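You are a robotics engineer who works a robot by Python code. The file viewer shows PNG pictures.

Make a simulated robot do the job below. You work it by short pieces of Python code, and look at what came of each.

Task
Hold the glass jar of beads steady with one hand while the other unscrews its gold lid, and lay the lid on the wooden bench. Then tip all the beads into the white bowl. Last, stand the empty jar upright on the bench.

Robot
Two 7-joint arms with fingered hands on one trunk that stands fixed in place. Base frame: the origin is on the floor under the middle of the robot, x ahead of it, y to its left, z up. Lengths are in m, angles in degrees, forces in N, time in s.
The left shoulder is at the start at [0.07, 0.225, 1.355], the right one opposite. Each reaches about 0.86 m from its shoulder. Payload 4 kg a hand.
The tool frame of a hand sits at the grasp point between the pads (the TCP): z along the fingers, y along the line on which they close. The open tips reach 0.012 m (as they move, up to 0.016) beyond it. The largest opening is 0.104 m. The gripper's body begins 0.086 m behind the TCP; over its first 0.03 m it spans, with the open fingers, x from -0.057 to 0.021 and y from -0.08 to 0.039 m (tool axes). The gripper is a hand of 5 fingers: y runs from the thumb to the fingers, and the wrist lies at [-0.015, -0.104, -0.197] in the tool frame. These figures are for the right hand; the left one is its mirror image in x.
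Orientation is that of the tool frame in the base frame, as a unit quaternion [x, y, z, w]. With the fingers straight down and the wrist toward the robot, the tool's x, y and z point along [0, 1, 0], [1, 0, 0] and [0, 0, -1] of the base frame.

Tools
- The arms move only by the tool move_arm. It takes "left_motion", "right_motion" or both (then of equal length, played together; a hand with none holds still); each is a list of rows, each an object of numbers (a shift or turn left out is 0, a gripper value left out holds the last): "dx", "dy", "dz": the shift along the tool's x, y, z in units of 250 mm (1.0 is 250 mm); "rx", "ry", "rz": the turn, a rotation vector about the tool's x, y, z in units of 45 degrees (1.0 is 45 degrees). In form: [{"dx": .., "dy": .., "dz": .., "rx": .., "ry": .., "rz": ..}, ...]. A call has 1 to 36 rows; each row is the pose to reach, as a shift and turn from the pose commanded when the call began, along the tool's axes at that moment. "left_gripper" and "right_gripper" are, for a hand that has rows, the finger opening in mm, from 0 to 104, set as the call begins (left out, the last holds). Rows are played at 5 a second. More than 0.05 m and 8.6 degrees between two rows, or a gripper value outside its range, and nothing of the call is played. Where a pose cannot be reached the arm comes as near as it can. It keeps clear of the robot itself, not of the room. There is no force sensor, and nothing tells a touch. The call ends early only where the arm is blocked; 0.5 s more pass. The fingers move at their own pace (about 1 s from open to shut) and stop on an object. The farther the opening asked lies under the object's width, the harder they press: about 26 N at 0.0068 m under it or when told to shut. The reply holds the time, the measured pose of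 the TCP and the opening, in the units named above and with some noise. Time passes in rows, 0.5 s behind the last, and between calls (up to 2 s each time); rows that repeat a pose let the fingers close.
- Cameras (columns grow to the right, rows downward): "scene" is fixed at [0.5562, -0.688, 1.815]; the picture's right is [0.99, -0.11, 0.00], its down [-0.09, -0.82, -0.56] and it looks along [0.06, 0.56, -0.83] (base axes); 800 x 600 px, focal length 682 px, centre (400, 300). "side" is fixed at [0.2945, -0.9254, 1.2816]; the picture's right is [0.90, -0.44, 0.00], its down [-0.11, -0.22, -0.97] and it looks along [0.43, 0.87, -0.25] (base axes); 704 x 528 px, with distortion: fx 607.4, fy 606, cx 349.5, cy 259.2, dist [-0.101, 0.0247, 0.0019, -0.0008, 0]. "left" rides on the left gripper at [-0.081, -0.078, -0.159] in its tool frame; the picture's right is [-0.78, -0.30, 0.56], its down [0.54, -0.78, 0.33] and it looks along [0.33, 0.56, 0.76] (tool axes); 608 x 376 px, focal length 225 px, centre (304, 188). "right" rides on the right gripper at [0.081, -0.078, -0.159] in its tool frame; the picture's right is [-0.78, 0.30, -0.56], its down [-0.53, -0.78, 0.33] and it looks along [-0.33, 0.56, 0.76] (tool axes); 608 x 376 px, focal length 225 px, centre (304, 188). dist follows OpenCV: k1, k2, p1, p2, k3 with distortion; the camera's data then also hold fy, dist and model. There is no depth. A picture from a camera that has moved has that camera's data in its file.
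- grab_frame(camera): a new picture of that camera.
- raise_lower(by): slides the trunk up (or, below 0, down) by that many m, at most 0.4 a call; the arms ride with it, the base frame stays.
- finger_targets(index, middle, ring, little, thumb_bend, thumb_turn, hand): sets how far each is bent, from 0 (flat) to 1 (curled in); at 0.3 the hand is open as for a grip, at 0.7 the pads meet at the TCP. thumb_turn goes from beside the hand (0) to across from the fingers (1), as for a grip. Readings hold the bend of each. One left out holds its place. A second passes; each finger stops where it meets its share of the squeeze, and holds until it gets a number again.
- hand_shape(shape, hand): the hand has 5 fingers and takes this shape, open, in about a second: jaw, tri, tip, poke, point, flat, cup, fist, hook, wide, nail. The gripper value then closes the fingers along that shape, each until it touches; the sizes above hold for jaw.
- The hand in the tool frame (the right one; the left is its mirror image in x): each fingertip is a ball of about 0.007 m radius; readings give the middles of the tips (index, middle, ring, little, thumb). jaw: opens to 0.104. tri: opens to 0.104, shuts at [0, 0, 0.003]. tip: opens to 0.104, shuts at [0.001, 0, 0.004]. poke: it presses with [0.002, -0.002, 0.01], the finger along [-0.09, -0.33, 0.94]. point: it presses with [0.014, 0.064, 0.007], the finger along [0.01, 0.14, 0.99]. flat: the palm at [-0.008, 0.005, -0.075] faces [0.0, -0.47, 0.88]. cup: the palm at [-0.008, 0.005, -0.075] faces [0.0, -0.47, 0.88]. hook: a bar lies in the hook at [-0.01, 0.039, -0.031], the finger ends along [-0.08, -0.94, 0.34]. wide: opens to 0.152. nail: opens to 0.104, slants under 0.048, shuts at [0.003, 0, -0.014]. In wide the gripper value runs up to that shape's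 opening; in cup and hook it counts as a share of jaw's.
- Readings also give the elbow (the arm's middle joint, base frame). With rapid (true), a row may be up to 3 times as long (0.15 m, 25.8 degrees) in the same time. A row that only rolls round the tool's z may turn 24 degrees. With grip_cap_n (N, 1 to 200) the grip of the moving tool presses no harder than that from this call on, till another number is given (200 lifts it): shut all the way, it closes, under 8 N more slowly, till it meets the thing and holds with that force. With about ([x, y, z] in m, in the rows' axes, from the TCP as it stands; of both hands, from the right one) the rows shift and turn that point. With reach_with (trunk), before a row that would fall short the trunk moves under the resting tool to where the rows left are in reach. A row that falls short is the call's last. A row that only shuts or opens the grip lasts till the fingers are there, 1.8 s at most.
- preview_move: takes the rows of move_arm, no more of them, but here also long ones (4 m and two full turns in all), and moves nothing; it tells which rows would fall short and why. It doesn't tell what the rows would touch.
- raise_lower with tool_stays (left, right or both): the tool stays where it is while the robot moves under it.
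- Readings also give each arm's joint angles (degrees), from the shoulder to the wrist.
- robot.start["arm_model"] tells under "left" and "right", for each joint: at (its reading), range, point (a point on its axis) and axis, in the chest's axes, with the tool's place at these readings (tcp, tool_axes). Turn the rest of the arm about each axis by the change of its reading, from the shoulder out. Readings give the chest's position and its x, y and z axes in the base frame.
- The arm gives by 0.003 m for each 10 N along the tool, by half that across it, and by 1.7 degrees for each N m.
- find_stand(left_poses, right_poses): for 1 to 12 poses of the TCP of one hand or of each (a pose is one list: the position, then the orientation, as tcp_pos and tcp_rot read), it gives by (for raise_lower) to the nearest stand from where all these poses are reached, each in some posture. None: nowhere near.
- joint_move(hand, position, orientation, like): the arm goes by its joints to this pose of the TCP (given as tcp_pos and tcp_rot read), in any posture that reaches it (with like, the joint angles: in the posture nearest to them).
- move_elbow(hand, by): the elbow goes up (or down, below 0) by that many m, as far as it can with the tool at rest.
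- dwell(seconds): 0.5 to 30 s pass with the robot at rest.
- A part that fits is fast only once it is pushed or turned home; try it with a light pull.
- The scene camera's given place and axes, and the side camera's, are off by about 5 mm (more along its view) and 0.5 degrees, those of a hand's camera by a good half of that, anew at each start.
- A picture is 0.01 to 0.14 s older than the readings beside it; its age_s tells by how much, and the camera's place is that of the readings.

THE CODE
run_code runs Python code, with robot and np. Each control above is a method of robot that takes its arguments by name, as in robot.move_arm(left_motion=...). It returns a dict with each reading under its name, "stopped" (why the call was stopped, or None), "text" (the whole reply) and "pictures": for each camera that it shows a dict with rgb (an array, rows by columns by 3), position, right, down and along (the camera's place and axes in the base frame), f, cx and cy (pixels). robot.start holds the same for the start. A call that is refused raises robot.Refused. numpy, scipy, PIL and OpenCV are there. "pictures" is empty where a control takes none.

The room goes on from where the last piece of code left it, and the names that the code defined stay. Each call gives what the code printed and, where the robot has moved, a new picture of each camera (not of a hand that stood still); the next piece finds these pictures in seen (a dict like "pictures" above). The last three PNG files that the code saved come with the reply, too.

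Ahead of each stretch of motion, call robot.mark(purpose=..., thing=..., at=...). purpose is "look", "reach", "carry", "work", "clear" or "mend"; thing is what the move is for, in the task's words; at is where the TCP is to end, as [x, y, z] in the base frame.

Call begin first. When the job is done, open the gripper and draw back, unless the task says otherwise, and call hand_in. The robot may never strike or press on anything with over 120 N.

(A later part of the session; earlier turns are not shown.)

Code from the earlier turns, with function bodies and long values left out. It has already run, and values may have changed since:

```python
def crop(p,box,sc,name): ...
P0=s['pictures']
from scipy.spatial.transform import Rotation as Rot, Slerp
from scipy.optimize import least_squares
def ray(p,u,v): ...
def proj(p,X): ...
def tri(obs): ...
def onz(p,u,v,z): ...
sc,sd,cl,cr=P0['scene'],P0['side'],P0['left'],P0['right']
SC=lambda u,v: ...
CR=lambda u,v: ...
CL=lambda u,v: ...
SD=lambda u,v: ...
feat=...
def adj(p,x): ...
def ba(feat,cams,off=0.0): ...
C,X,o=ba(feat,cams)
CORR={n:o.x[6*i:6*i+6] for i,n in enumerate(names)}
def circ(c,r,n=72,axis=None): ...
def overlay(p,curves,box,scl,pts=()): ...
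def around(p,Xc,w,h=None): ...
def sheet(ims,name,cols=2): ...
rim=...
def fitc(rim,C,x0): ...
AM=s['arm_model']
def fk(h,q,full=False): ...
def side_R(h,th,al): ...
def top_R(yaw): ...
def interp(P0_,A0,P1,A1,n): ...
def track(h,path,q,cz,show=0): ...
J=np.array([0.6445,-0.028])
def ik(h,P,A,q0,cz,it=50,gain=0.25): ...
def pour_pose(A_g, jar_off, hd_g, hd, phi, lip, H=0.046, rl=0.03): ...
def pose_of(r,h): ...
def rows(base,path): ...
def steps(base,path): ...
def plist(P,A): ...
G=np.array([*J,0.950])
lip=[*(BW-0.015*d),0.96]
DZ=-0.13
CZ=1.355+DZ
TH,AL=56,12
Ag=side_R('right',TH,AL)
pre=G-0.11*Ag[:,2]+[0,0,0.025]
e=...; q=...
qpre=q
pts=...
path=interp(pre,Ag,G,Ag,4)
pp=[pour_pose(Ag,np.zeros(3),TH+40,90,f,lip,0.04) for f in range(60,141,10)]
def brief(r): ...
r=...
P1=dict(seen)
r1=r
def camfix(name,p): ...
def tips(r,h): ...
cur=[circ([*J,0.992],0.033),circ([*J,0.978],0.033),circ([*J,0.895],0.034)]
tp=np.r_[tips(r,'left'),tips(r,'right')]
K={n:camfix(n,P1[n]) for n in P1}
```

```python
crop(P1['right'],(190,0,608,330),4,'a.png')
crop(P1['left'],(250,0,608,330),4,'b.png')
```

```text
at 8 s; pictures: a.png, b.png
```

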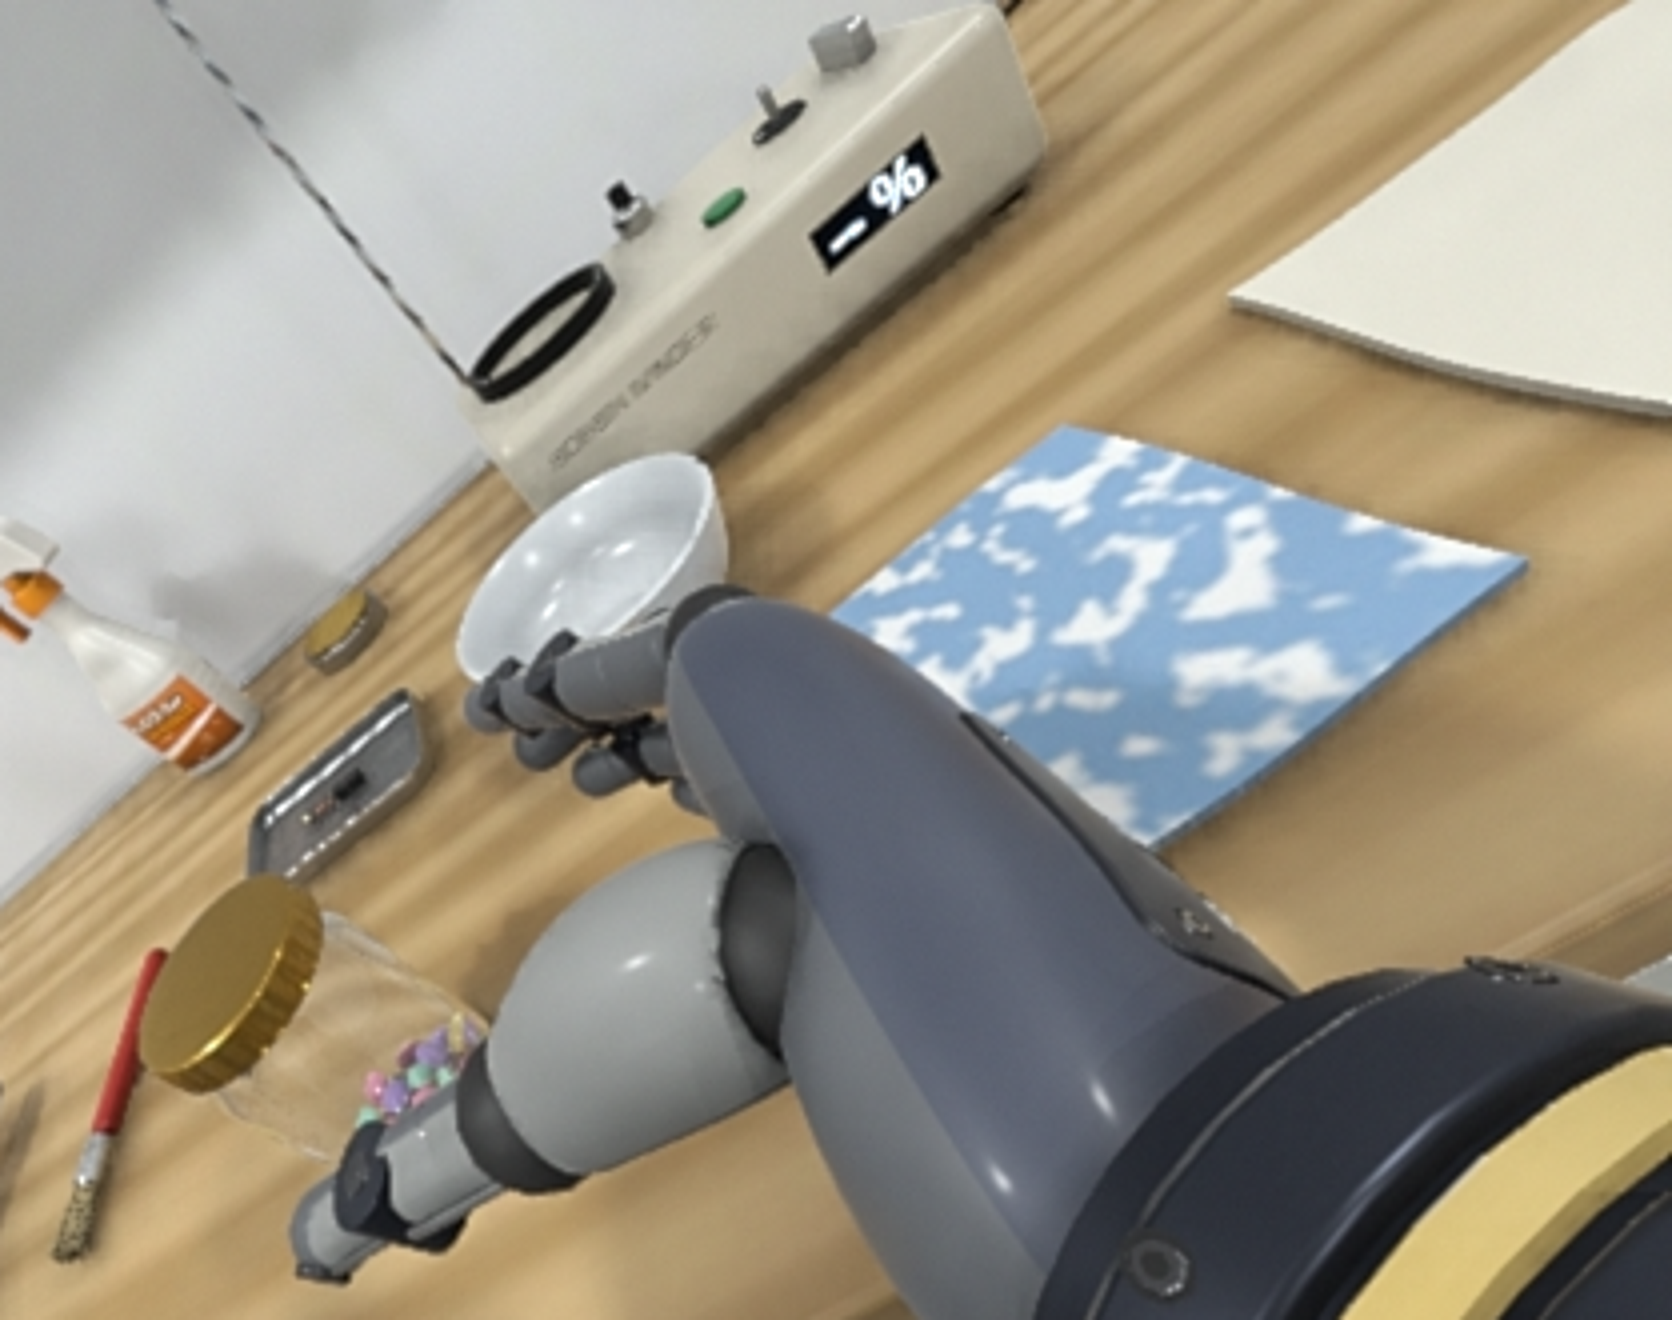

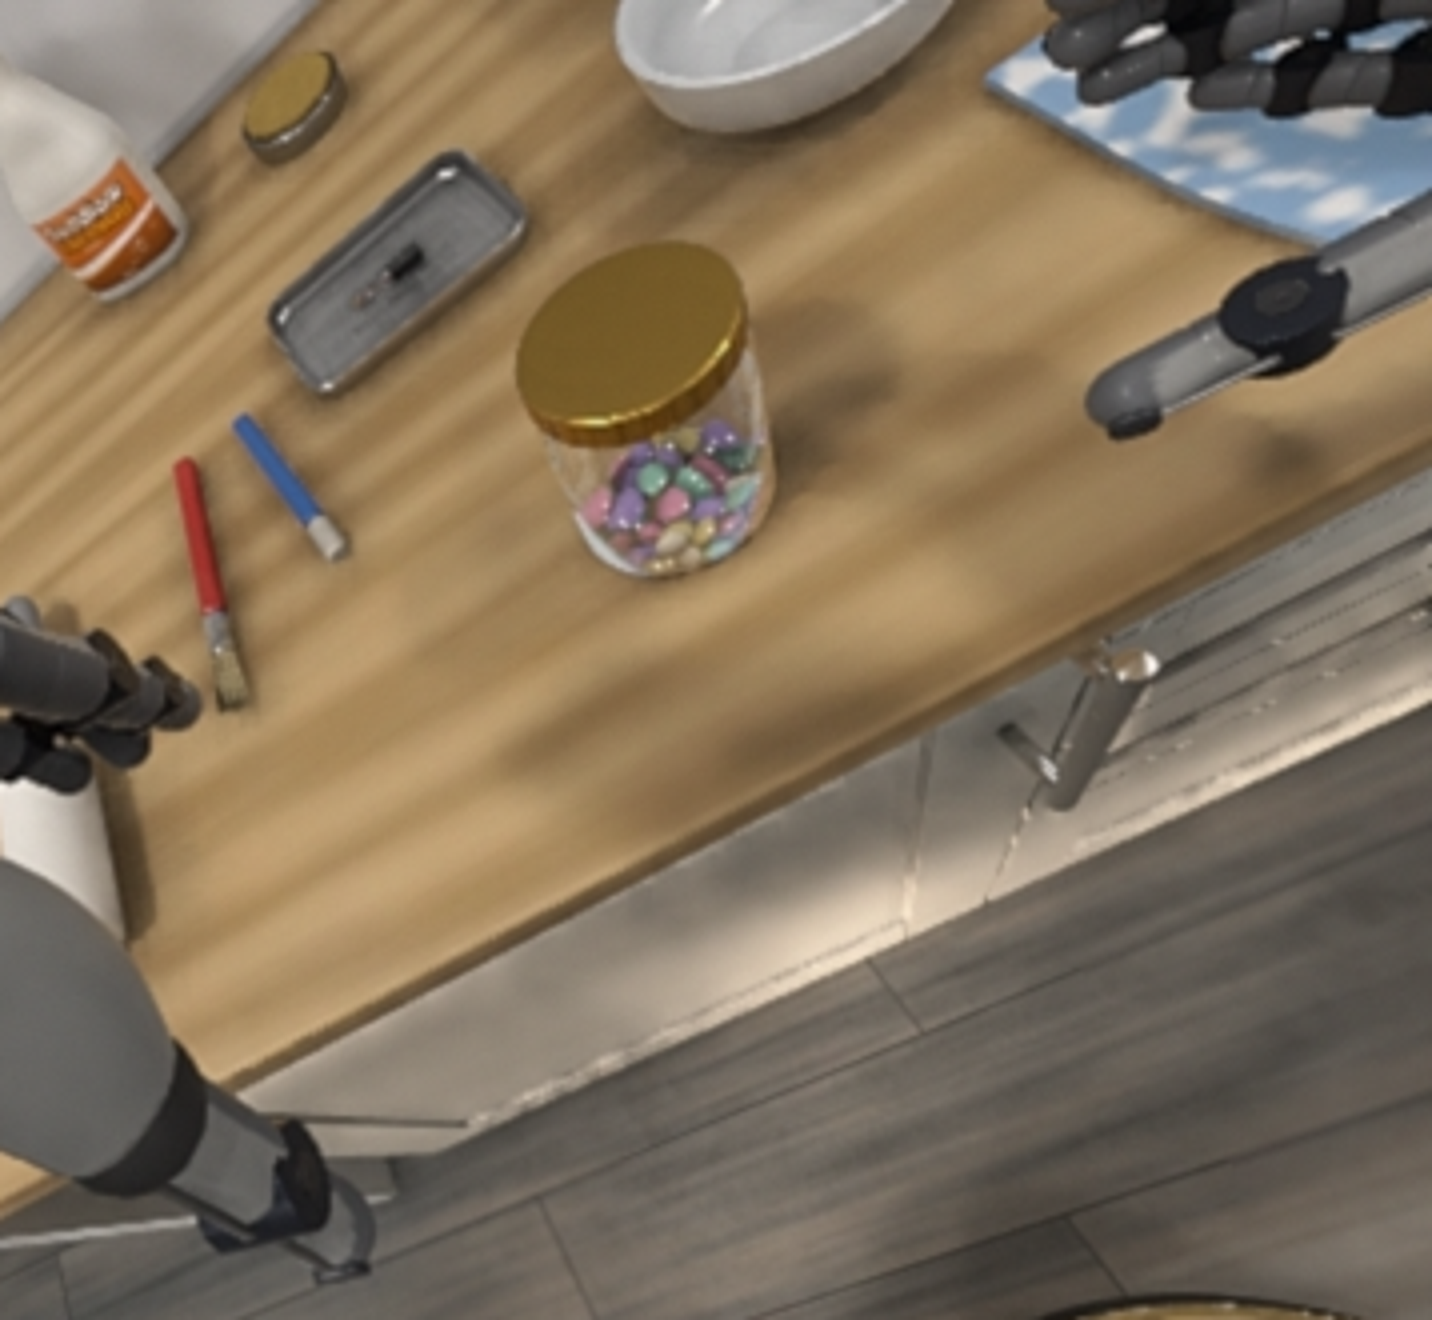

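```python
CR1=lambda u,v:('cr1',190+u/4,v/4)
CL1=lambda u,v:('cl1',250+u/4,v/4)
f2={k:list(v) for k,v in feat.items()}
for k,v in {'b1':[CL1(987,76)],'b2':[CR1(1066,424)],'b3':[CR1(1527,557)],'w1':[CR1(1229,294)],'green':[CR1(722,205)],'knob':[CR1(616,186)],
 'tin':[CR1(337,623),CL1(289,95)],'redend':[CR1(157,951),CL1(185,460)],'redj':[CR1(103,1134),CL1(215,613)],'blueend':[CL1(242,418)],'bluej':[CL1(316,520)],
 'lid':[CR1(219,972),CL1(632,329)]}.items(): f2[k]+=v
for k in('corner','corner2'):f2.pop(k)
tl,tr=tips(r1,'left'),tips(r1,'right')
known=[('sc',tl[4],(250+111/5,50+432/5)),('sc',tl[0],(250+490/5,50+417/5)),('sd',tl[4],(130+(797-650)/5,140+446/5)),('sd',tl[0],(130+(1134-650)/5,140+417/5)),
('sc',tr[4],(315+141/5,210+(930-650)/5)),('sc',tr[0],(315+496/5,210+(1066-650)/5)),('sd',tr[0],(220+(1182-650)/5,240+(927-650)/5)),
('cl1',tr[4],CL1(1122,400)[1:]),('cl1',tr[1],CL1(1072,42)[1:]),('cl1',tr[2],CL1(1104,80)[1:]),('cl1',tr[3],CL1(1216,89)[1:]),
('cr1',tr[0],CR1(490,708)[1:]),('cr1',tr[1],CR1(538,746)[1:]),('cr1',tr[2],CR1(598,773)[1:]),('cr1',tr[4],CR1(328,1232)[1:]),
('cl1',tl[0],CL1(177,704)[1:]),('cl1',tl[1],CL1(126,743)[1:]),('cl1',tl[2],CL1(68,768)[1:]),('cl1',tl[4],CL1(338,1232)[1:])]
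views={'sc':(sc,0),'sd':(sd,1),'cl':(cl,2),'cr':(cr,3),'cl1':(P1['left'],2),'cr1':(P1['right'],3)}
def adjc(p,x):
    F=np.c_[p['right'],p['down'],p['along']];return adj(p,np.r_[F@x[:3],F@x[3:]])
fn=list(f2)
def res(x):
    cs={n:adjc(p,x[6*i:6*i+6]) for n,(p,i) in views.items()}
    Xp=x[24:].reshape(-1,3);r=[]
    for i,f in enumerate(fn):
        for c,u,v in f2[f]: r+=list((proj(cs[c],Xp[i])[0]-[u,v])/0.6)
    for c,Q,uv in known:r+=list((proj(cs[c],Q)[0]-uv)/(1.0 if c in('sc','sd') else 1.5))
    for i in range(4):
        k=1 if i<2 else 0.55
        r+=list(x[6*i:6*i+3]/(0.005*k))+list(x[6*i+3:6*i+6]/np.radians(0.5*k))
    zs=np.array([Xp[fn.index(f)][2] for f in ['b1','b2','b3','b4','w1','w2','w3','w4']]);r+=list((zs-zs.mean())/0.001)
    return np.array(r)
o=least_squares(res,np.r_[np.zeros(24),np.array([X[f] for f in fn]).ravel()],loss='soft_l1')
print(o.cost,np.abs(o.fun).max());MC=dict(zip(['scene','side','left','right'],o.x[:24].reshape(4,6)))
for n in MC:print(n,MC[n][:3],np.degrees(MC[n][3:]))
X2=dict(zip(fn,o.x[24:].reshape(-1,3)))
for f in X2:print(f,X2[f])
def camfix(n,p):return adjc(p,MC[n])
C={'sc':camfix('scene',sc),'sd':camfix('side',sd),'cl':camfix('left',cl),'cr':camfix('right',cr)}
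B,e=fitc(rim,C,[0.8,-0.18,0.945,0.065]);print('bowl',B,e)
K={n:camfix(n,P1[n]) for n in P1}
J=X2['lid'][:2];zt=X2['lid'][2]
cur=[circ([*J,zt],0.0325),circ([*J,zt-0.014],0.0325),circ([*J,zt-0.095],0.034)]
sheet([overlay(K['right'],cur,around(K['right'],[*J,0.95],110),6,tp),overlay(K['left'],cur,around(K['left'],[*J,0.95],110),6,tp),overlay(C['sc'],cur,around(C['sc'],[*J,0.945],82),8),overlay(C['sd'],cur,around(C['sd'],[*J,0.945],82),8)],'a.png')
```

```text
33.37871606695144 3.100824748112719
scene [-0.0039  0.0004 -0.0039] [-0.7503  0.1296  0.2947]
side [0.0019 0.0007 0.0104] [-0.3533 -0.4744  0.0958]
left [ 0.0008 -0.0021  0.0026] [-0.4947  0.2833  0.1215]
right [-0.0015 -0.0019  0.0024] [-0.0262  0.0751 -0.1297]
b1 [ 0.722  -0.1986  0.8968]
b2 [ 0.7278 -0.3356  0.897 ]
b3 [ 0.5929 -0.3373  0.8968]
b4 [ 0.5854 -0.2001  0.8966]
w1 [ 0.7306 -0.3955  0.8962]
w2 [ 0.72   -0.5321  0.8967]
w3 [ 0.5856 -0.5168  0.8966]
w4 [ 0.595  -0.3805  0.8965]
green [ 0.9127 -0.3328  0.9787]
lid [ 0.6444 -0.0297  0.9889]
tin [ 1.0476 -0.0194  0.9065]
redend [0.8497 0.1444 0.8968]
blueend [0.8471 0.1043 0.8952]
bluej [0.7499 0.0962 0.8958]
redj [0.7403 0.1643 0.8965]
ring [ 0.9628 -0.238   0.9844]
knob [ 1.0009 -0.3186  1.0007]
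y1 [0.5671 0.4119 0.892 ]
y2 [0.7834 0.4399 0.8912]
y3 [0.7692 0.5405 0.8914]
bowl [ 0.7986 -0.1788  0.9402  0.0645] 1.2526598130341609
at 8 s; pictures: a.png
```

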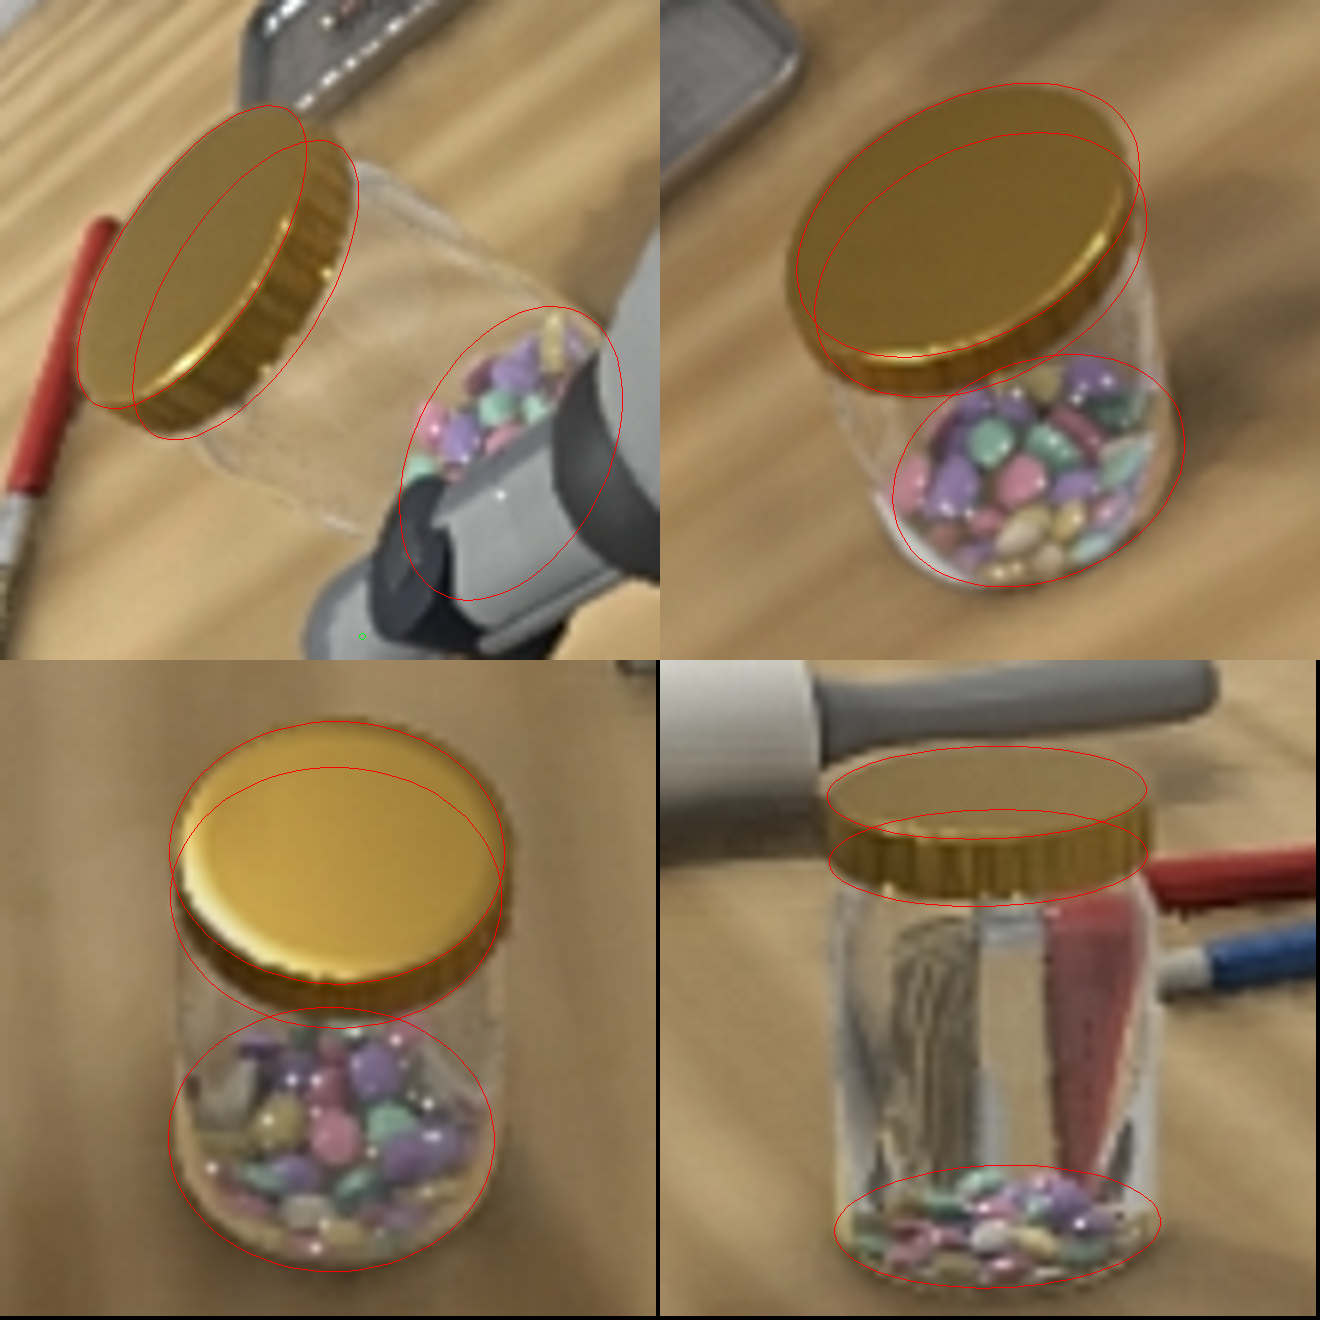

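```python
J=np.array([0.645,-0.029]);ZB=0.892;ZT=0.989;BW=B[:2].copy()
def ease(n,a=0.25):
    t=np.linspace(0,1,n+1)[1:];v=1/(1-a)
    return np.where(t<a,v*t*t/(2*a),np.where(t>1-a,1-v*(1-t)**2/(2*a),v*(t-a/2)))
def bez(pts,t):
    pts=[np.array(p,float) for p in pts]
    while len(pts)>1:pts=[a*(1-t)+b*t for a,b in zip(pts,pts[1:])]
    return pts[0]
def curve(pts,A0,A1,n,a=0.25):
    sl=Slerp([0,1],Rot.from_matrix([A0,A1]))
    return [(bez(pts,t),sl(min(t,1)).as_matrix()) for t in ease(n,a)]
CMD={'right':(pre.copy(),Ag.copy()),'left':(np.array([0.5036,0.1276,1.0726]),pose_of(r1,'left')[1])}
def args(L=None,R=None):
    kw={}
    if L is not None:kw['left_motion']=rows(CMD['left'],L)
    if R is not None:kw['right_motion']=rows(CMD['right'],R)
    return kw
def pv(L=None,R=None):
    print([steps(CMD[h],p) for h,p in(('left',L),('right',R)) if p is not None]);print(robot.preview_move(**args(L,R))['text'])
def go(L=None,R=None,**kw):
    global last
    r=robot.move_arm(**args(L,R),**kw);last=r
    for h,p in(('left',L),('right',R)):
        if p is not None:
            CMD[h]=p[-1];P,A=pose_of(r,h)
            print(h,'err mm',((P-p[-1][0])*1000).round(1),'deg',np.degrees(Rot.from_matrix(A@p[-1][1].T).as_rotvec()).round(1))
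    brief(r);return r
G=np.array([*J,0.948])
Rp=curve([pre,G-0.06*Ag[:,2]-[0,0,0.005],G],Ag,Ag,15)
Y0=-90
Lp=curve([CMD['left'][0],[0.62,0.0,1.075],[*J,1.04]],CMD['left'][1],top_R(Y0),15)
pv(Lp,Rp)
```

```text
[(np.float64(0.0252), np.float64(8.01)), (np.float64(0.0109), np.float64(0.0))]
every row is in reach
left fingertips at the last pose, as now bent (base frame): [[0.639, -0.087, 1.037], [0.656, -0.088, 1.036], [0.673, -0.089, 1.04], [0.688, -0.086, 1.059], [0.645, 0.03, 1.038]]
right fingertips at the last pose, as now bent (base frame): [[0.695, -0.058, 0.953], [0.695, -0.061, 0.936], [0.691, -0.067, 0.921], [0.677, -0.084, 0.91], [0.597, 0.006, 0.948]]
at 8 s; pictures: scene, side
```

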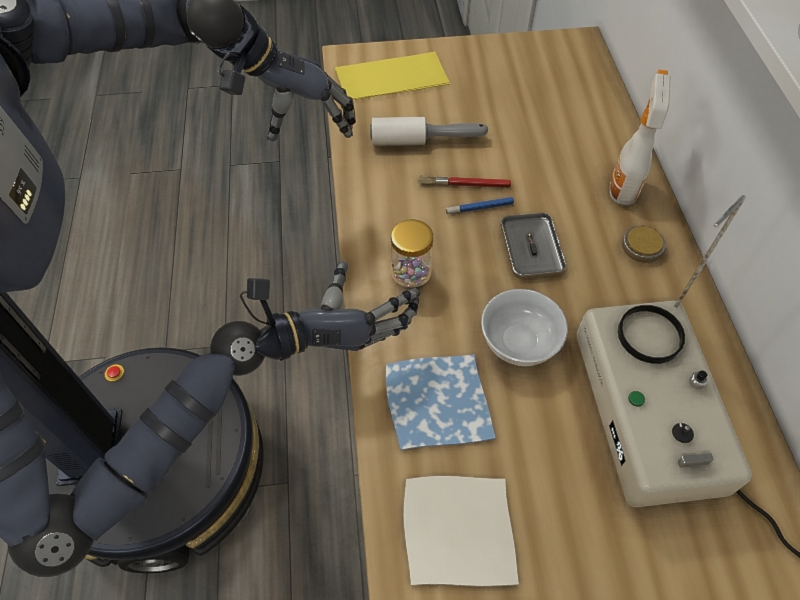

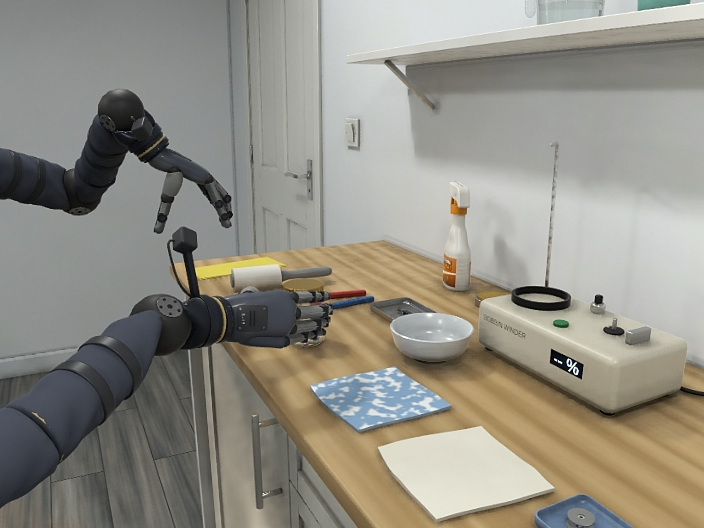

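```python
robot.mark(purpose='reach',thing='glass jar of beads',at=[float(v) for v in G])
r=robot.hand_shape(shape='tri',hand='left');print(r['left_fingertips'],r['left_bend'])
r=go(Lp,Rp,left_gripper=88)
print(r['left_fingertips'])
if r['stopped'] is None and np.linalg.norm(pose_of(r,'right')[0]-G)<0.003:
    r=go(R=[CMD['right']],right_gripper=52)
    print(r['right_fingertips']);print(tips(r,'right'))
```

```text
[[-0.0081, 0.0583, 0.0027], [0.0093, 0.0589, 0.0039], [0.0255, -0.0076, -0.05], [0.0369, -0.009, -0.0553], [0.0001, -0.0601, 0.0025]] [0.31, 0.3, 0.92, 0.92, 0.3, 0.97]
left err mm [-1.3  0.4  0.1] deg [-0.1 -0.  -0.2]
right err mm [ 0.3 -0.5  0.4] deg [-0.1 -0.   0.2]
stopped None clock 12.0
left [0.6437, -0.0286, 1.0401] [1.0, -0.002, 0.0, 0.001] gap 0.0869 q [78.2, 2.6, -52.9, 43.7, 85.3, -83.9, -55.4] bend [0.36, 0.36, 0.95, 0.96, 0.37, 0.98]
right [0.6453, -0.0295, 0.9484] [0.686, 0.367, 0.555, -0.296] gap 0.1038 q [23.1, 20.2, -40.8, 94.8, -19.6, -28.7, 132.4] bend [0.3, 0.3, 0.3, 0.3, 0.3, 0.97]
chest [0.0006, -0.0002, 1.2252]
[[-0.008, 0.0505, 0.0036], [0.0089, 0.0516, 0.0033], [0.0248, -0.0065, -0.0543], [0.0366, -0.0085, -0.0627], [0.0009, -0.052, 0.0035]]
right err mm [ 0.4 -0.6  0.5] deg [-0.1 -0.1  0.3]
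stopped None clock 13.5
left [0.6438, -0.0281, 1.0398] [1.0, -0.001, 0.0, -0.001] gap 0.0869 q [78.2, 2.7, -52.9, 43.8, 85.3, -83.8, -55.2] bend [0.36, 0.36, 0.95, 0.96, 0.37, 0.98]
right [0.6454, -0.0296, 0.9485] [0.685, 0.367, 0.555, -0.296] gap 0.0565 q [23.1, 20.2, -40.7, 94.8, -19.7, -28.7, 132.4] bend [0.46, 0.46, 0.47, 0.5, 0.51, 0.99]
chest [0.0007, -0.0001, 1.2253]
[[0.0063, 0.0381, 0.0037], [-0.0106, 0.0378, 0.0041], [-0.0267, 0.0378, -0.0001], [-0.0421, 0.0357, -0.0109], [0.0011, -0.0368, 0.0026]]
[[ 0.6798 -0.0466  0.954 ]
 [ 0.6779 -0.0491  0.9373]
 [ 0.6737 -0.0553  0.9225]
 [ 0.6644 -0.0656  0.9097]
 [ 0.6163 -0.0069  0.949 ]]
at 13 s; pictures: scene, right, left, side
```

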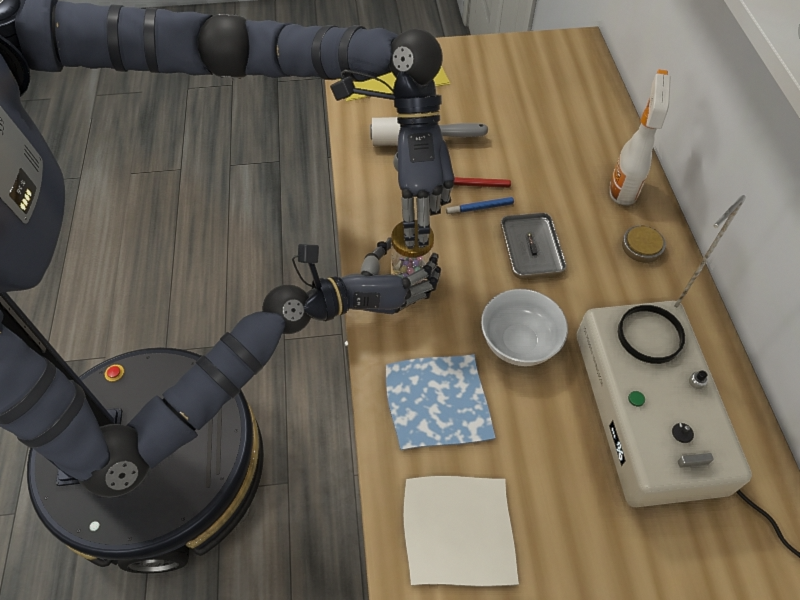

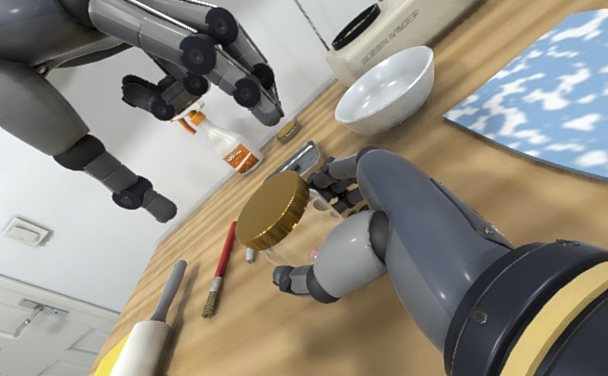

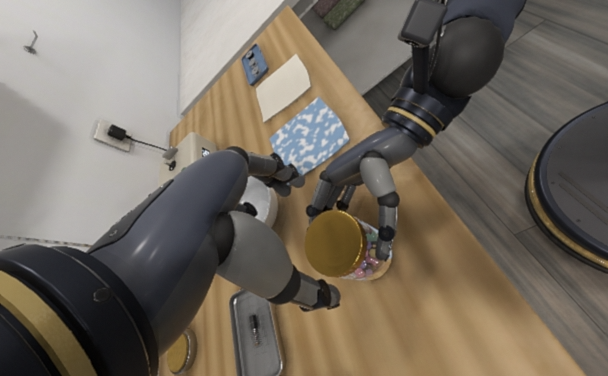

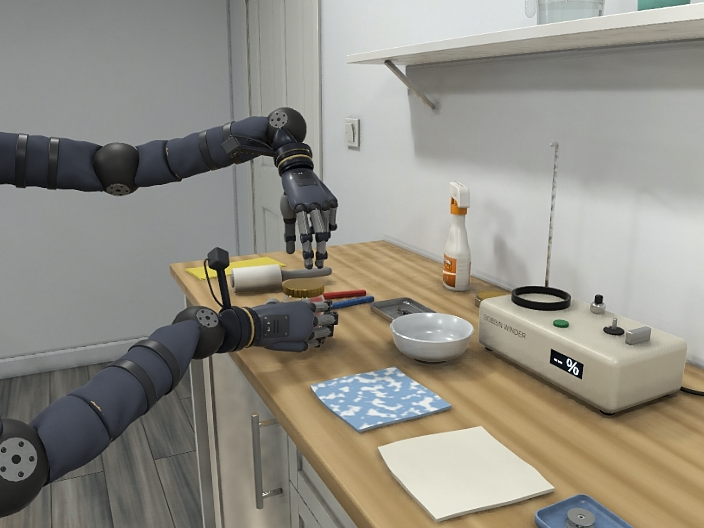

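```python
P2=dict(seen);r2=r
K={n:camfix(n,P2[n]) for n in P2}
tp=np.r_[tips(r,'left'),tips(r,'right')]
cur=[circ([*J,ZT],0.0325),circ([*J,ZT-0.0135],0.0325),circ([*J,ZB+0.002],0.033)]
bx={n:around(K[n],[*J,0.96],130) for n in K};print(bx)
sheet([overlay(K[n],cur,bx[n],5,tp) for n in('right','left','scene','side')],'a.png')
```

```text
{'scene': (346, 181, 476, 311), 'right': (227, 161, 357, 291), 'left': (279, 179, 409, 309), 'side': (238, 236, 368, 366)}
at 13 s; pictures: a.png
```

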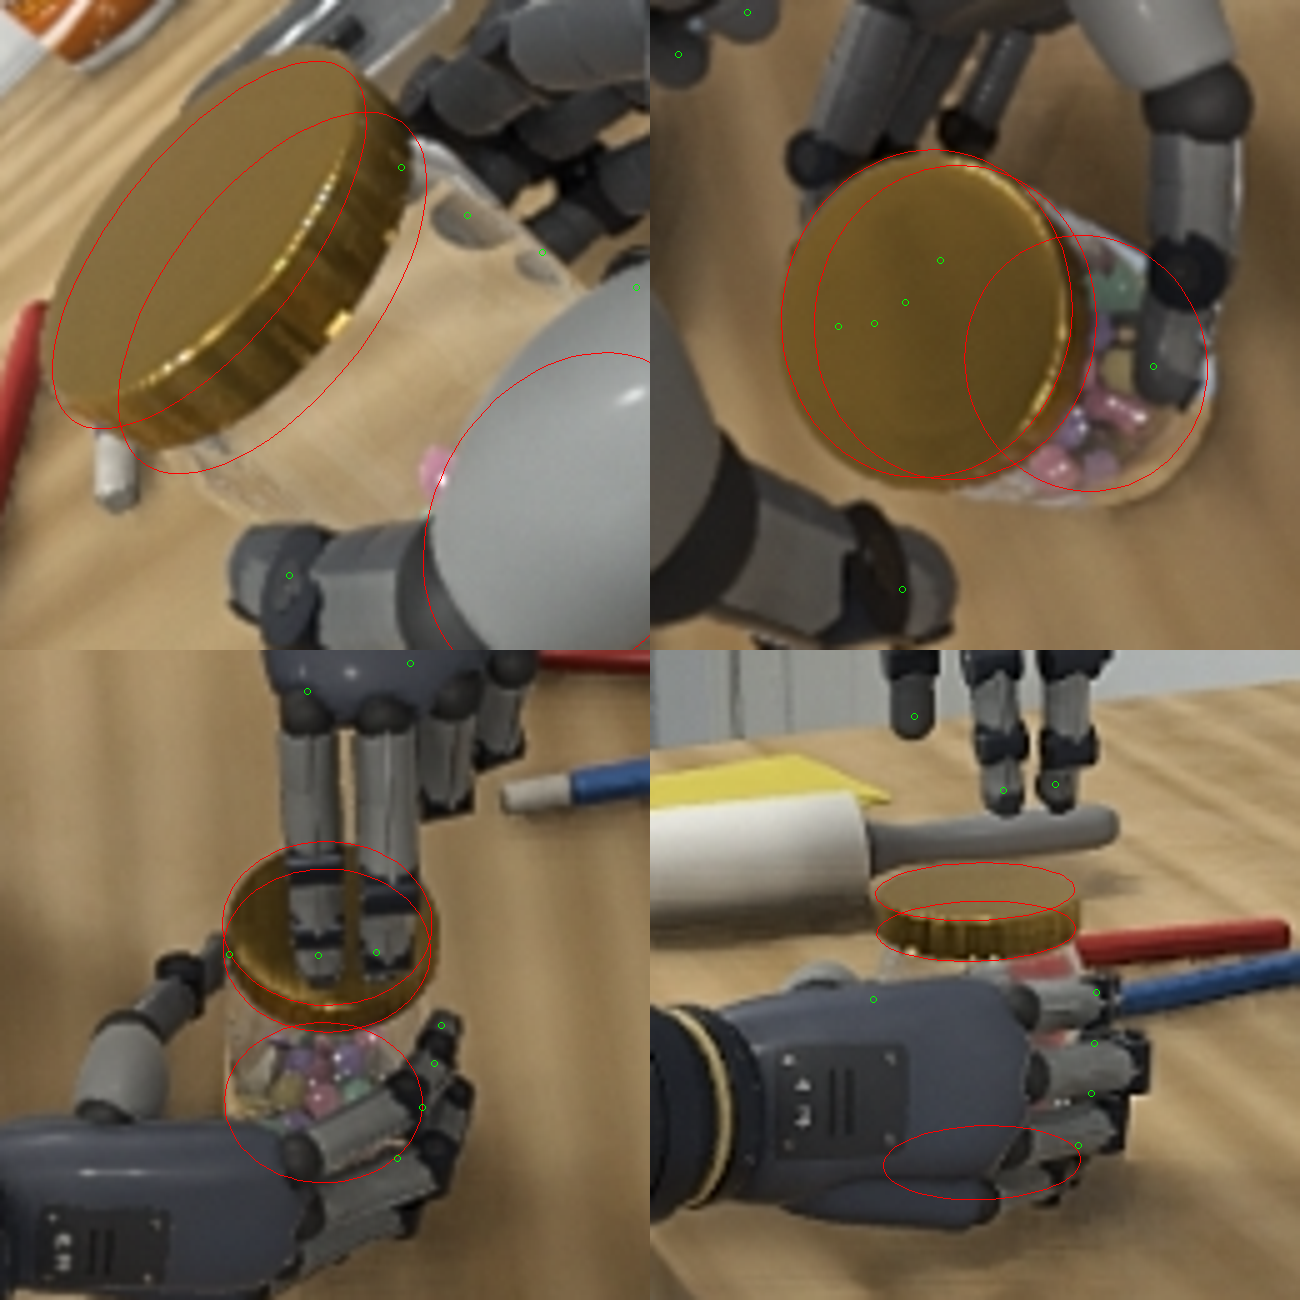

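```python
LC=np.array([0.6463,-0.028]);ZG=0.988
for y0 in(-95,-100,-105):
    print(y0,robot.preview_move(**args(L=[(np.array([*LC,ZG]),top_R(a)) for a in (y0,-60,-20,20,40,50,55,60,65,70,75,80)]))['text'].split('\n')[0])
o_=track('left',[(np.array([*LC,ZG]),top_R(a)) for a in range(-100,75,10)],r2['left_joint angles'],CZ,show=1)
```

```text
-95 left hand would fall short: row 11, 12 (row 11: the arm would meet the robot's body; short by 0.0 m and 3.0 degrees; no clear posture reaches the last pose from here; it does with the tool turned by [-5.0, -30.0, 0.0] degrees about the base axes; with reach_with the robot looks for a place from which the rows are in reach)
-100 left hand would fall short: row 11, 12 (row 11: the arm would meet the robot's body; short by 0.0 m and 3.0 degrees; no clear posture reaches the last pose from here; it does with the tool turned by [-5.0, -30.0, 0.0] degrees about the base axes; with reach_with the robot looks for a place from which the rows are in reach)
-105 left hand would fall short: row 11, 12 (row 11: the arm would meet the robot's body; short by 0.001 m and 3.0 degrees; no clear posture reaches the last pose from here; it does with the tool turned by [-5.0, -30.0, 0.0] degrees about the base axes; with reach_with the robot looks for a place from which the rows are in reach)
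0 [ 77.  -4. -49.  29.  82. -87. -74.] 0.0 elb [0.39 0.19 1.16] wr [0.679 0.072 1.185]
1 [ 72.   1. -49.  42.  79. -82. -59.] 0.0 elb [0.39 0.22 1.14] wr [0.661 0.076 1.185]
2 [ 70.   5. -52.  52.  77. -77. -45.] 0.0 elb [0.38 0.24 1.13] wr [0.643 0.078 1.185]
3 [ 69.   8. -54.  59.  73. -72. -31.] 0.0 elb [0.38 0.26 1.12] wr [0.625 0.075 1.185]
4 [ 69.  11. -57.  65.  68. -69. -16.] 0.0 elb [0.38 0.27 1.12] wr [0.607 0.07  1.185]
5 [ 69.  12. -60.  70.  62. -68.  -2.] 0.0 elb [0.38 0.28 1.12] wr [0.591 0.062 1.185]
6 [ 69.  12. -62.  74.  55. -68.  13.] 0.0 elb [0.38 0.28 1.12] wr [0.576 0.051 1.185]
7 [ 69.  12. -64.  76.  48. -71.  26.] 0.0 elb [0.38 0.28 1.12] wr [0.563 0.037 1.185]
8 [ 69.  11. -65.  77.  42. -75.  39.] 0.0 elb [0.38 0.27 1.12] wr [0.553 0.022 1.185]
9 [ 70.   9. -67.  77.  37. -80.  50.] 0.0 elb [0.38 0.26 1.12] wr [0.546 0.005 1.185]
10 [ 70.   7. -67.  76.  33. -85.  60.] 0.0 elb [0.38 0.25 1.12] wr [ 0.542 -0.013  1.185]
11 [ 71.   4. -68.  73.  30. -90.  68.] 0.0 elb [0.38 0.23 1.12] wr [ 0.541 -0.031  1.185]
12 [ 71.   1. -68.  70.  28. -95.  76.] 0.0 elb [0.39 0.21 1.13] wr [ 0.543 -0.05   1.185]
13 [  72.   -3.  -68.   65.   25. -100.   84.] 0.0 elb [0.38 0.19 1.13] wr [ 0.548 -0.067  1.185]
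14 [  72.   -7.  -67.   59.   24. -104.   90.] 0.0 elb [0.38 0.17 1.13] wr [ 0.557 -0.084  1.185]
15 [  73.  -11.  -65.   51.   22. -107.   96.] 0.0 elb [0.38 0.14 1.14] wr [ 0.568 -0.098  1.185]
16 [  75.  -16.  -63.   41.   20. -109.  102.] 0.0 elb [0.37 0.12 1.15] wr [ 0.581 -0.111  1.185]
17 [  78.  -22.  -59.   27.   18. -108.  107.] 0.0021 elb [0.36 0.09 1.17] wr [ 0.597 -0.119  1.185]
at 13 s; pictures: scene, side
```

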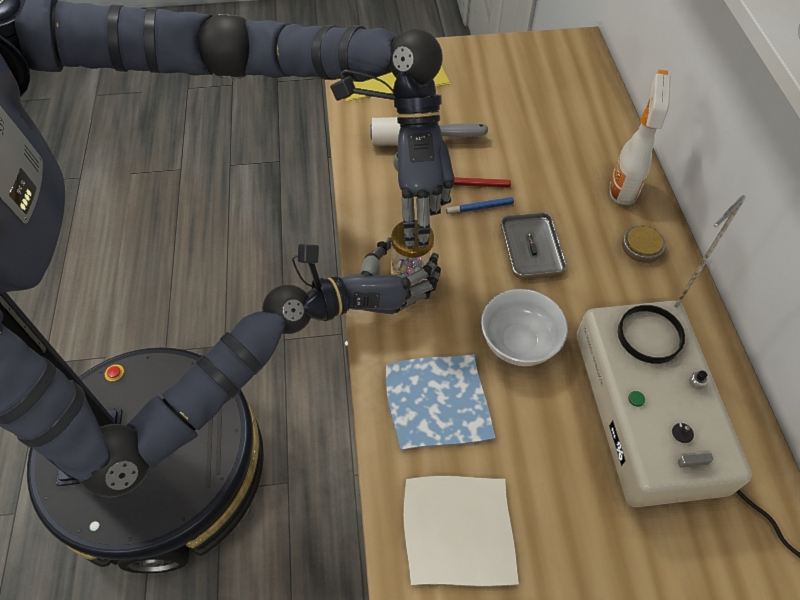

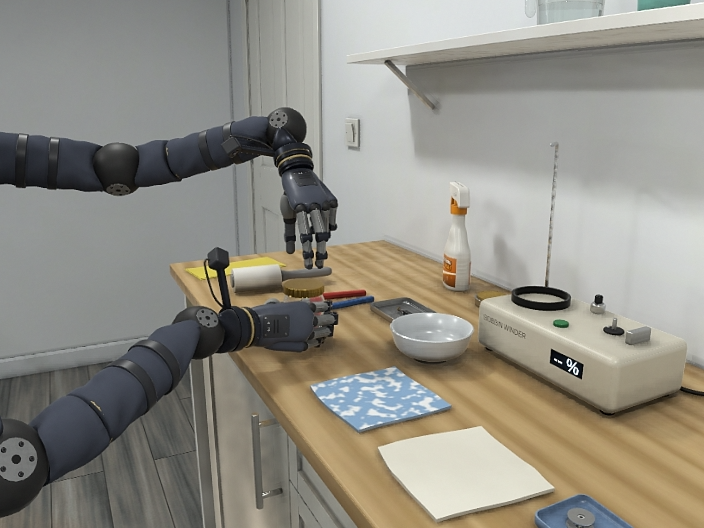

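```python
YA,YB=-98,62
T=np.array([*LC,ZG])
robot.mark(purpose='reach',thing='gold lid',at=[float(v) for v in T])
r=go(L=curve([CMD['left'][0],T],CMD['left'][1],top_R(YA),6))
if r['stopped'] is None and np.linalg.norm(pose_of(r,'left')[0]-T)<0.003:
    r=go(L=[CMD['left']],left_gripper=48)
    print(r['left_fingertips']);print(tips(r,'left'));print(r['right_fingertips'])
def look(r,P,cur,c,w=130,scl=5,name='a.png'):
    K={n:camfix(n,P[n]) for n in P};tp=np.r_[tips(r,'left'),tips(r,'right')]
    ns=[n for n in('right','left','scene','side') if n in K]
    bx={n:around(K[n],c,w) for n in ns};print(bx)
    sheet([overlay(K[n],cur,bx[n],scl,tp) for n in ns],name)
def grab():
    return {n:robot.grab_frame(camera=n)['pictures'][n] for n in('right','left','scene','side')}
P3=grab();r3=r
cur=[circ([*LC,0.9897],0.0325),circ([*LC,0.977],0.0325)]
look(r,P3,cur,[*LC,0.975])
```

```text
left err mm [-0.1  0.6 -0.1] deg [-0.3 -0.3 -0. ]
stopped None clock 15.1
left [0.6462, -0.0274, 0.9879] [0.998, -0.07, 0.003, 0.002] gap 0.0869 q [76.3, -1.3, -52.8, 33.2, 85.8, -84.2, -70.4] bend [0.36, 0.36, 0.95, 0.96, 0.37, 0.98]
right [0.6454, -0.0294, 0.9486] [0.685, 0.367, 0.555, -0.296] gap 0.0571 q [23.1, 20.2, -40.7, 94.8, -19.7, -28.7, 132.4] bend [0.46, 0.46, 0.47, 0.5, 0.51, 1.0]
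chest [0.0006, 0.0, 1.2253]
left err mm [ 0.   0.9 -0.4] deg [-0.1 -0.2  0.1]
stopped None clock 16.4
left [0.6463, -0.0271, 0.9876] [0.998, -0.069, 0.002, 0.001] gap 0.0542 q [76.3, -1.2, -52.8, 33.2, 85.8, -84.2, -70.3] bend [0.47, 0.48, 0.99, 1.0, 0.51, 1.0]
right [0.6451, -0.0296, 0.9485] [0.685, 0.367, 0.555, -0.296] gap 0.0579 q [23.0, 20.2, -40.7, 94.8, -19.7, -28.7, 132.4] bend [0.46, 0.46, 0.47, 0.5, 0.51, 1.0]
chest [0.0006, -0.0001, 1.2252]
[[-0.0091, 0.0365, 0.0036], [0.0088, 0.0354, 0.0038], [0.0246, -0.0078, -0.0608], [0.0358, -0.0087, -0.0668], [0.0003, -0.0361, 0.0028]]
[[ 0.6323 -0.062   0.984 ]
 [ 0.6502 -0.0634  0.9839]
 [ 0.6715 -0.0226  1.0485]
 [ 0.6827 -0.0233  1.0545]
 [ 0.6516  0.0086  0.9847]]
[[0.0063, 0.0381, 0.0037], [-0.0106, 0.0378, 0.0041], [-0.027, 0.0382, 0.0], [-0.0421, 0.0357, -0.0109], [-0.0007, -0.0386, 0.0031]]
{'right': (214, 151, 344, 281), 'left': (248, 167, 378, 297), 'scene': (347, 175, 477, 305), 'side': (238, 227, 368, 357)}
at 16 s; pictures: scene, left, side, a.png
```

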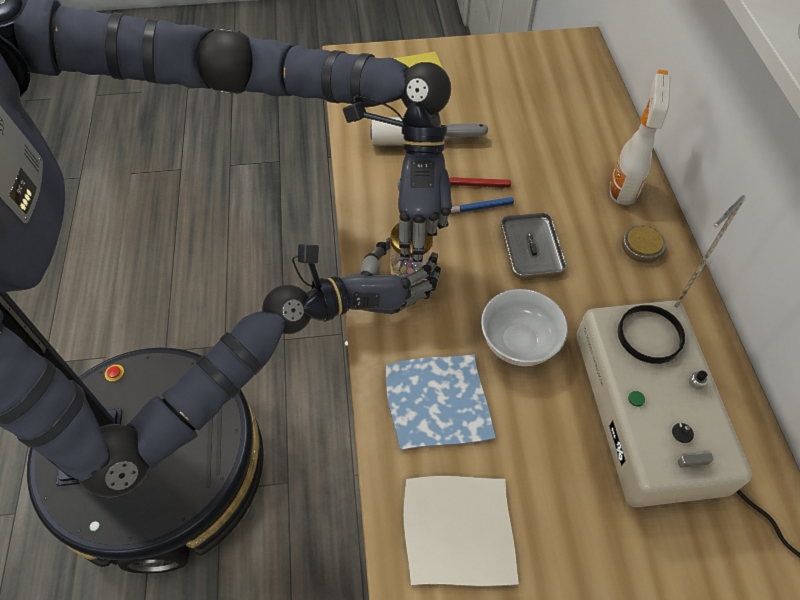

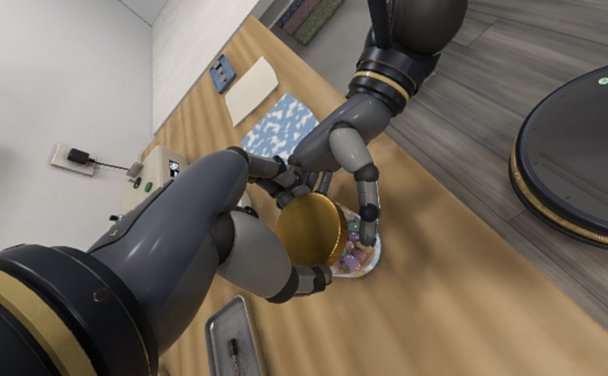

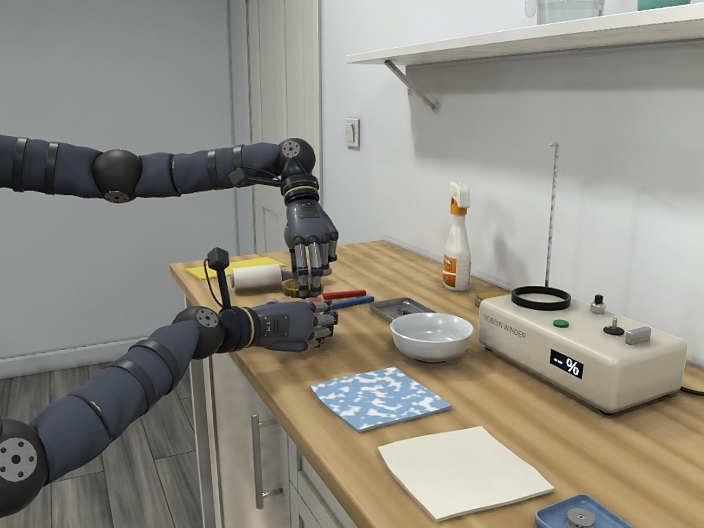

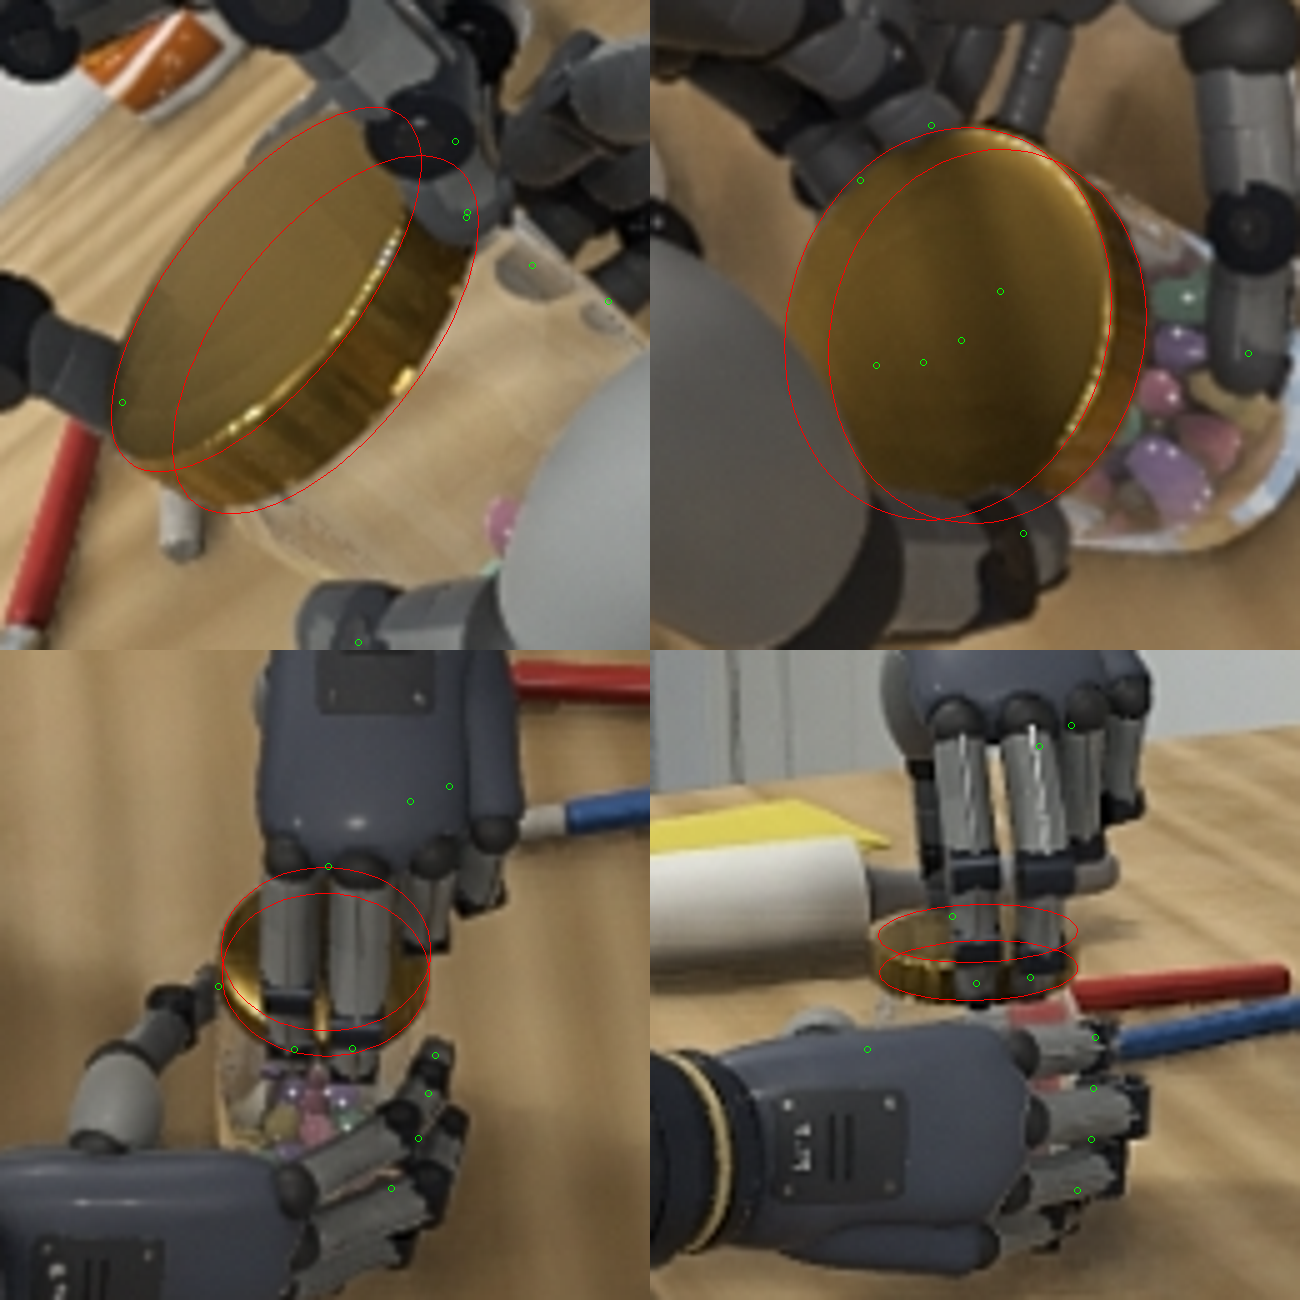

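```python
def stroke(c,y0,y1,z0,z1,n,off=np.zeros(2),a=0.15):
    out=[]
    for t in ease(n,a):
        yw=y0+(y1-y0)*t;o2=Rot.from_euler('z',yw-y0,degrees=True).apply([*off,0])[:2]
        out.append((np.array([*(c+o2),z0+(z1-z0)*t]),top_R(yw)))
    return out
AX=np.array([0.6458,-0.028])
Lp=stroke(AX,YA,YB,ZG,ZG+0.0015,23,LC-AX);print(steps(CMD['left'],Lp))
robot.mark(purpose='work',thing='gold lid',at=[float(v) for v in Lp[-1][0]])
r=go(L=Lp);print(r['left_fingertips']);print(r['right_fingertips'])
P4=grab();r4=r
look(r,P4,cur,[*LC,0.975])
```

```text
(np.float64(0.0001), np.float64(8.18))
left err mm [-0.6  0.9 -0.9] deg [ 0.4 -0.3 -0.1]
stopped None clock 21.3
left [0.6447, -0.0269, 0.9886] [0.243, 0.97, 0.004, 0.002] gap 0.0536 q [82.5, -14.0, -81.8, 40.6, 42.9, -106.1, 110.5] bend [0.48, 0.49, 1.0, 1.0, 0.51, 1.0]
right [0.6453, -0.0297, 0.9486] [0.686, 0.367, 0.554, -0.296] gap 0.0572 q [23.8, 20.8, -41.6, 95.1, -19.4, -29.3, 133.2] bend [0.46, 0.46, 0.47, 0.5, 0.51, 0.99]
chest [0.0015, 0.0006, 1.2232]
[[-0.0091, 0.0365, 0.0036], [0.0091, 0.035, 0.0028], [0.0255, -0.004, -0.0662], [0.0365, -0.0061, -0.0704], [-0.0001, -0.037, 0.0034]]
[[0.0063, 0.0381, 0.0037], [-0.0106, 0.0378, 0.0041], [-0.0267, 0.0369, -0.0001], [-0.0421, 0.0357, -0.0109], [0.0014, -0.0379, 0.0023]]
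{'right': (212, 150, 342, 280), 'left': (251, 167, 381, 297), 'scene': (347, 175, 477, 305), 'side': (238, 227, 368, 357)}
at 21 s; pictures: scene, left, side, a.png
```

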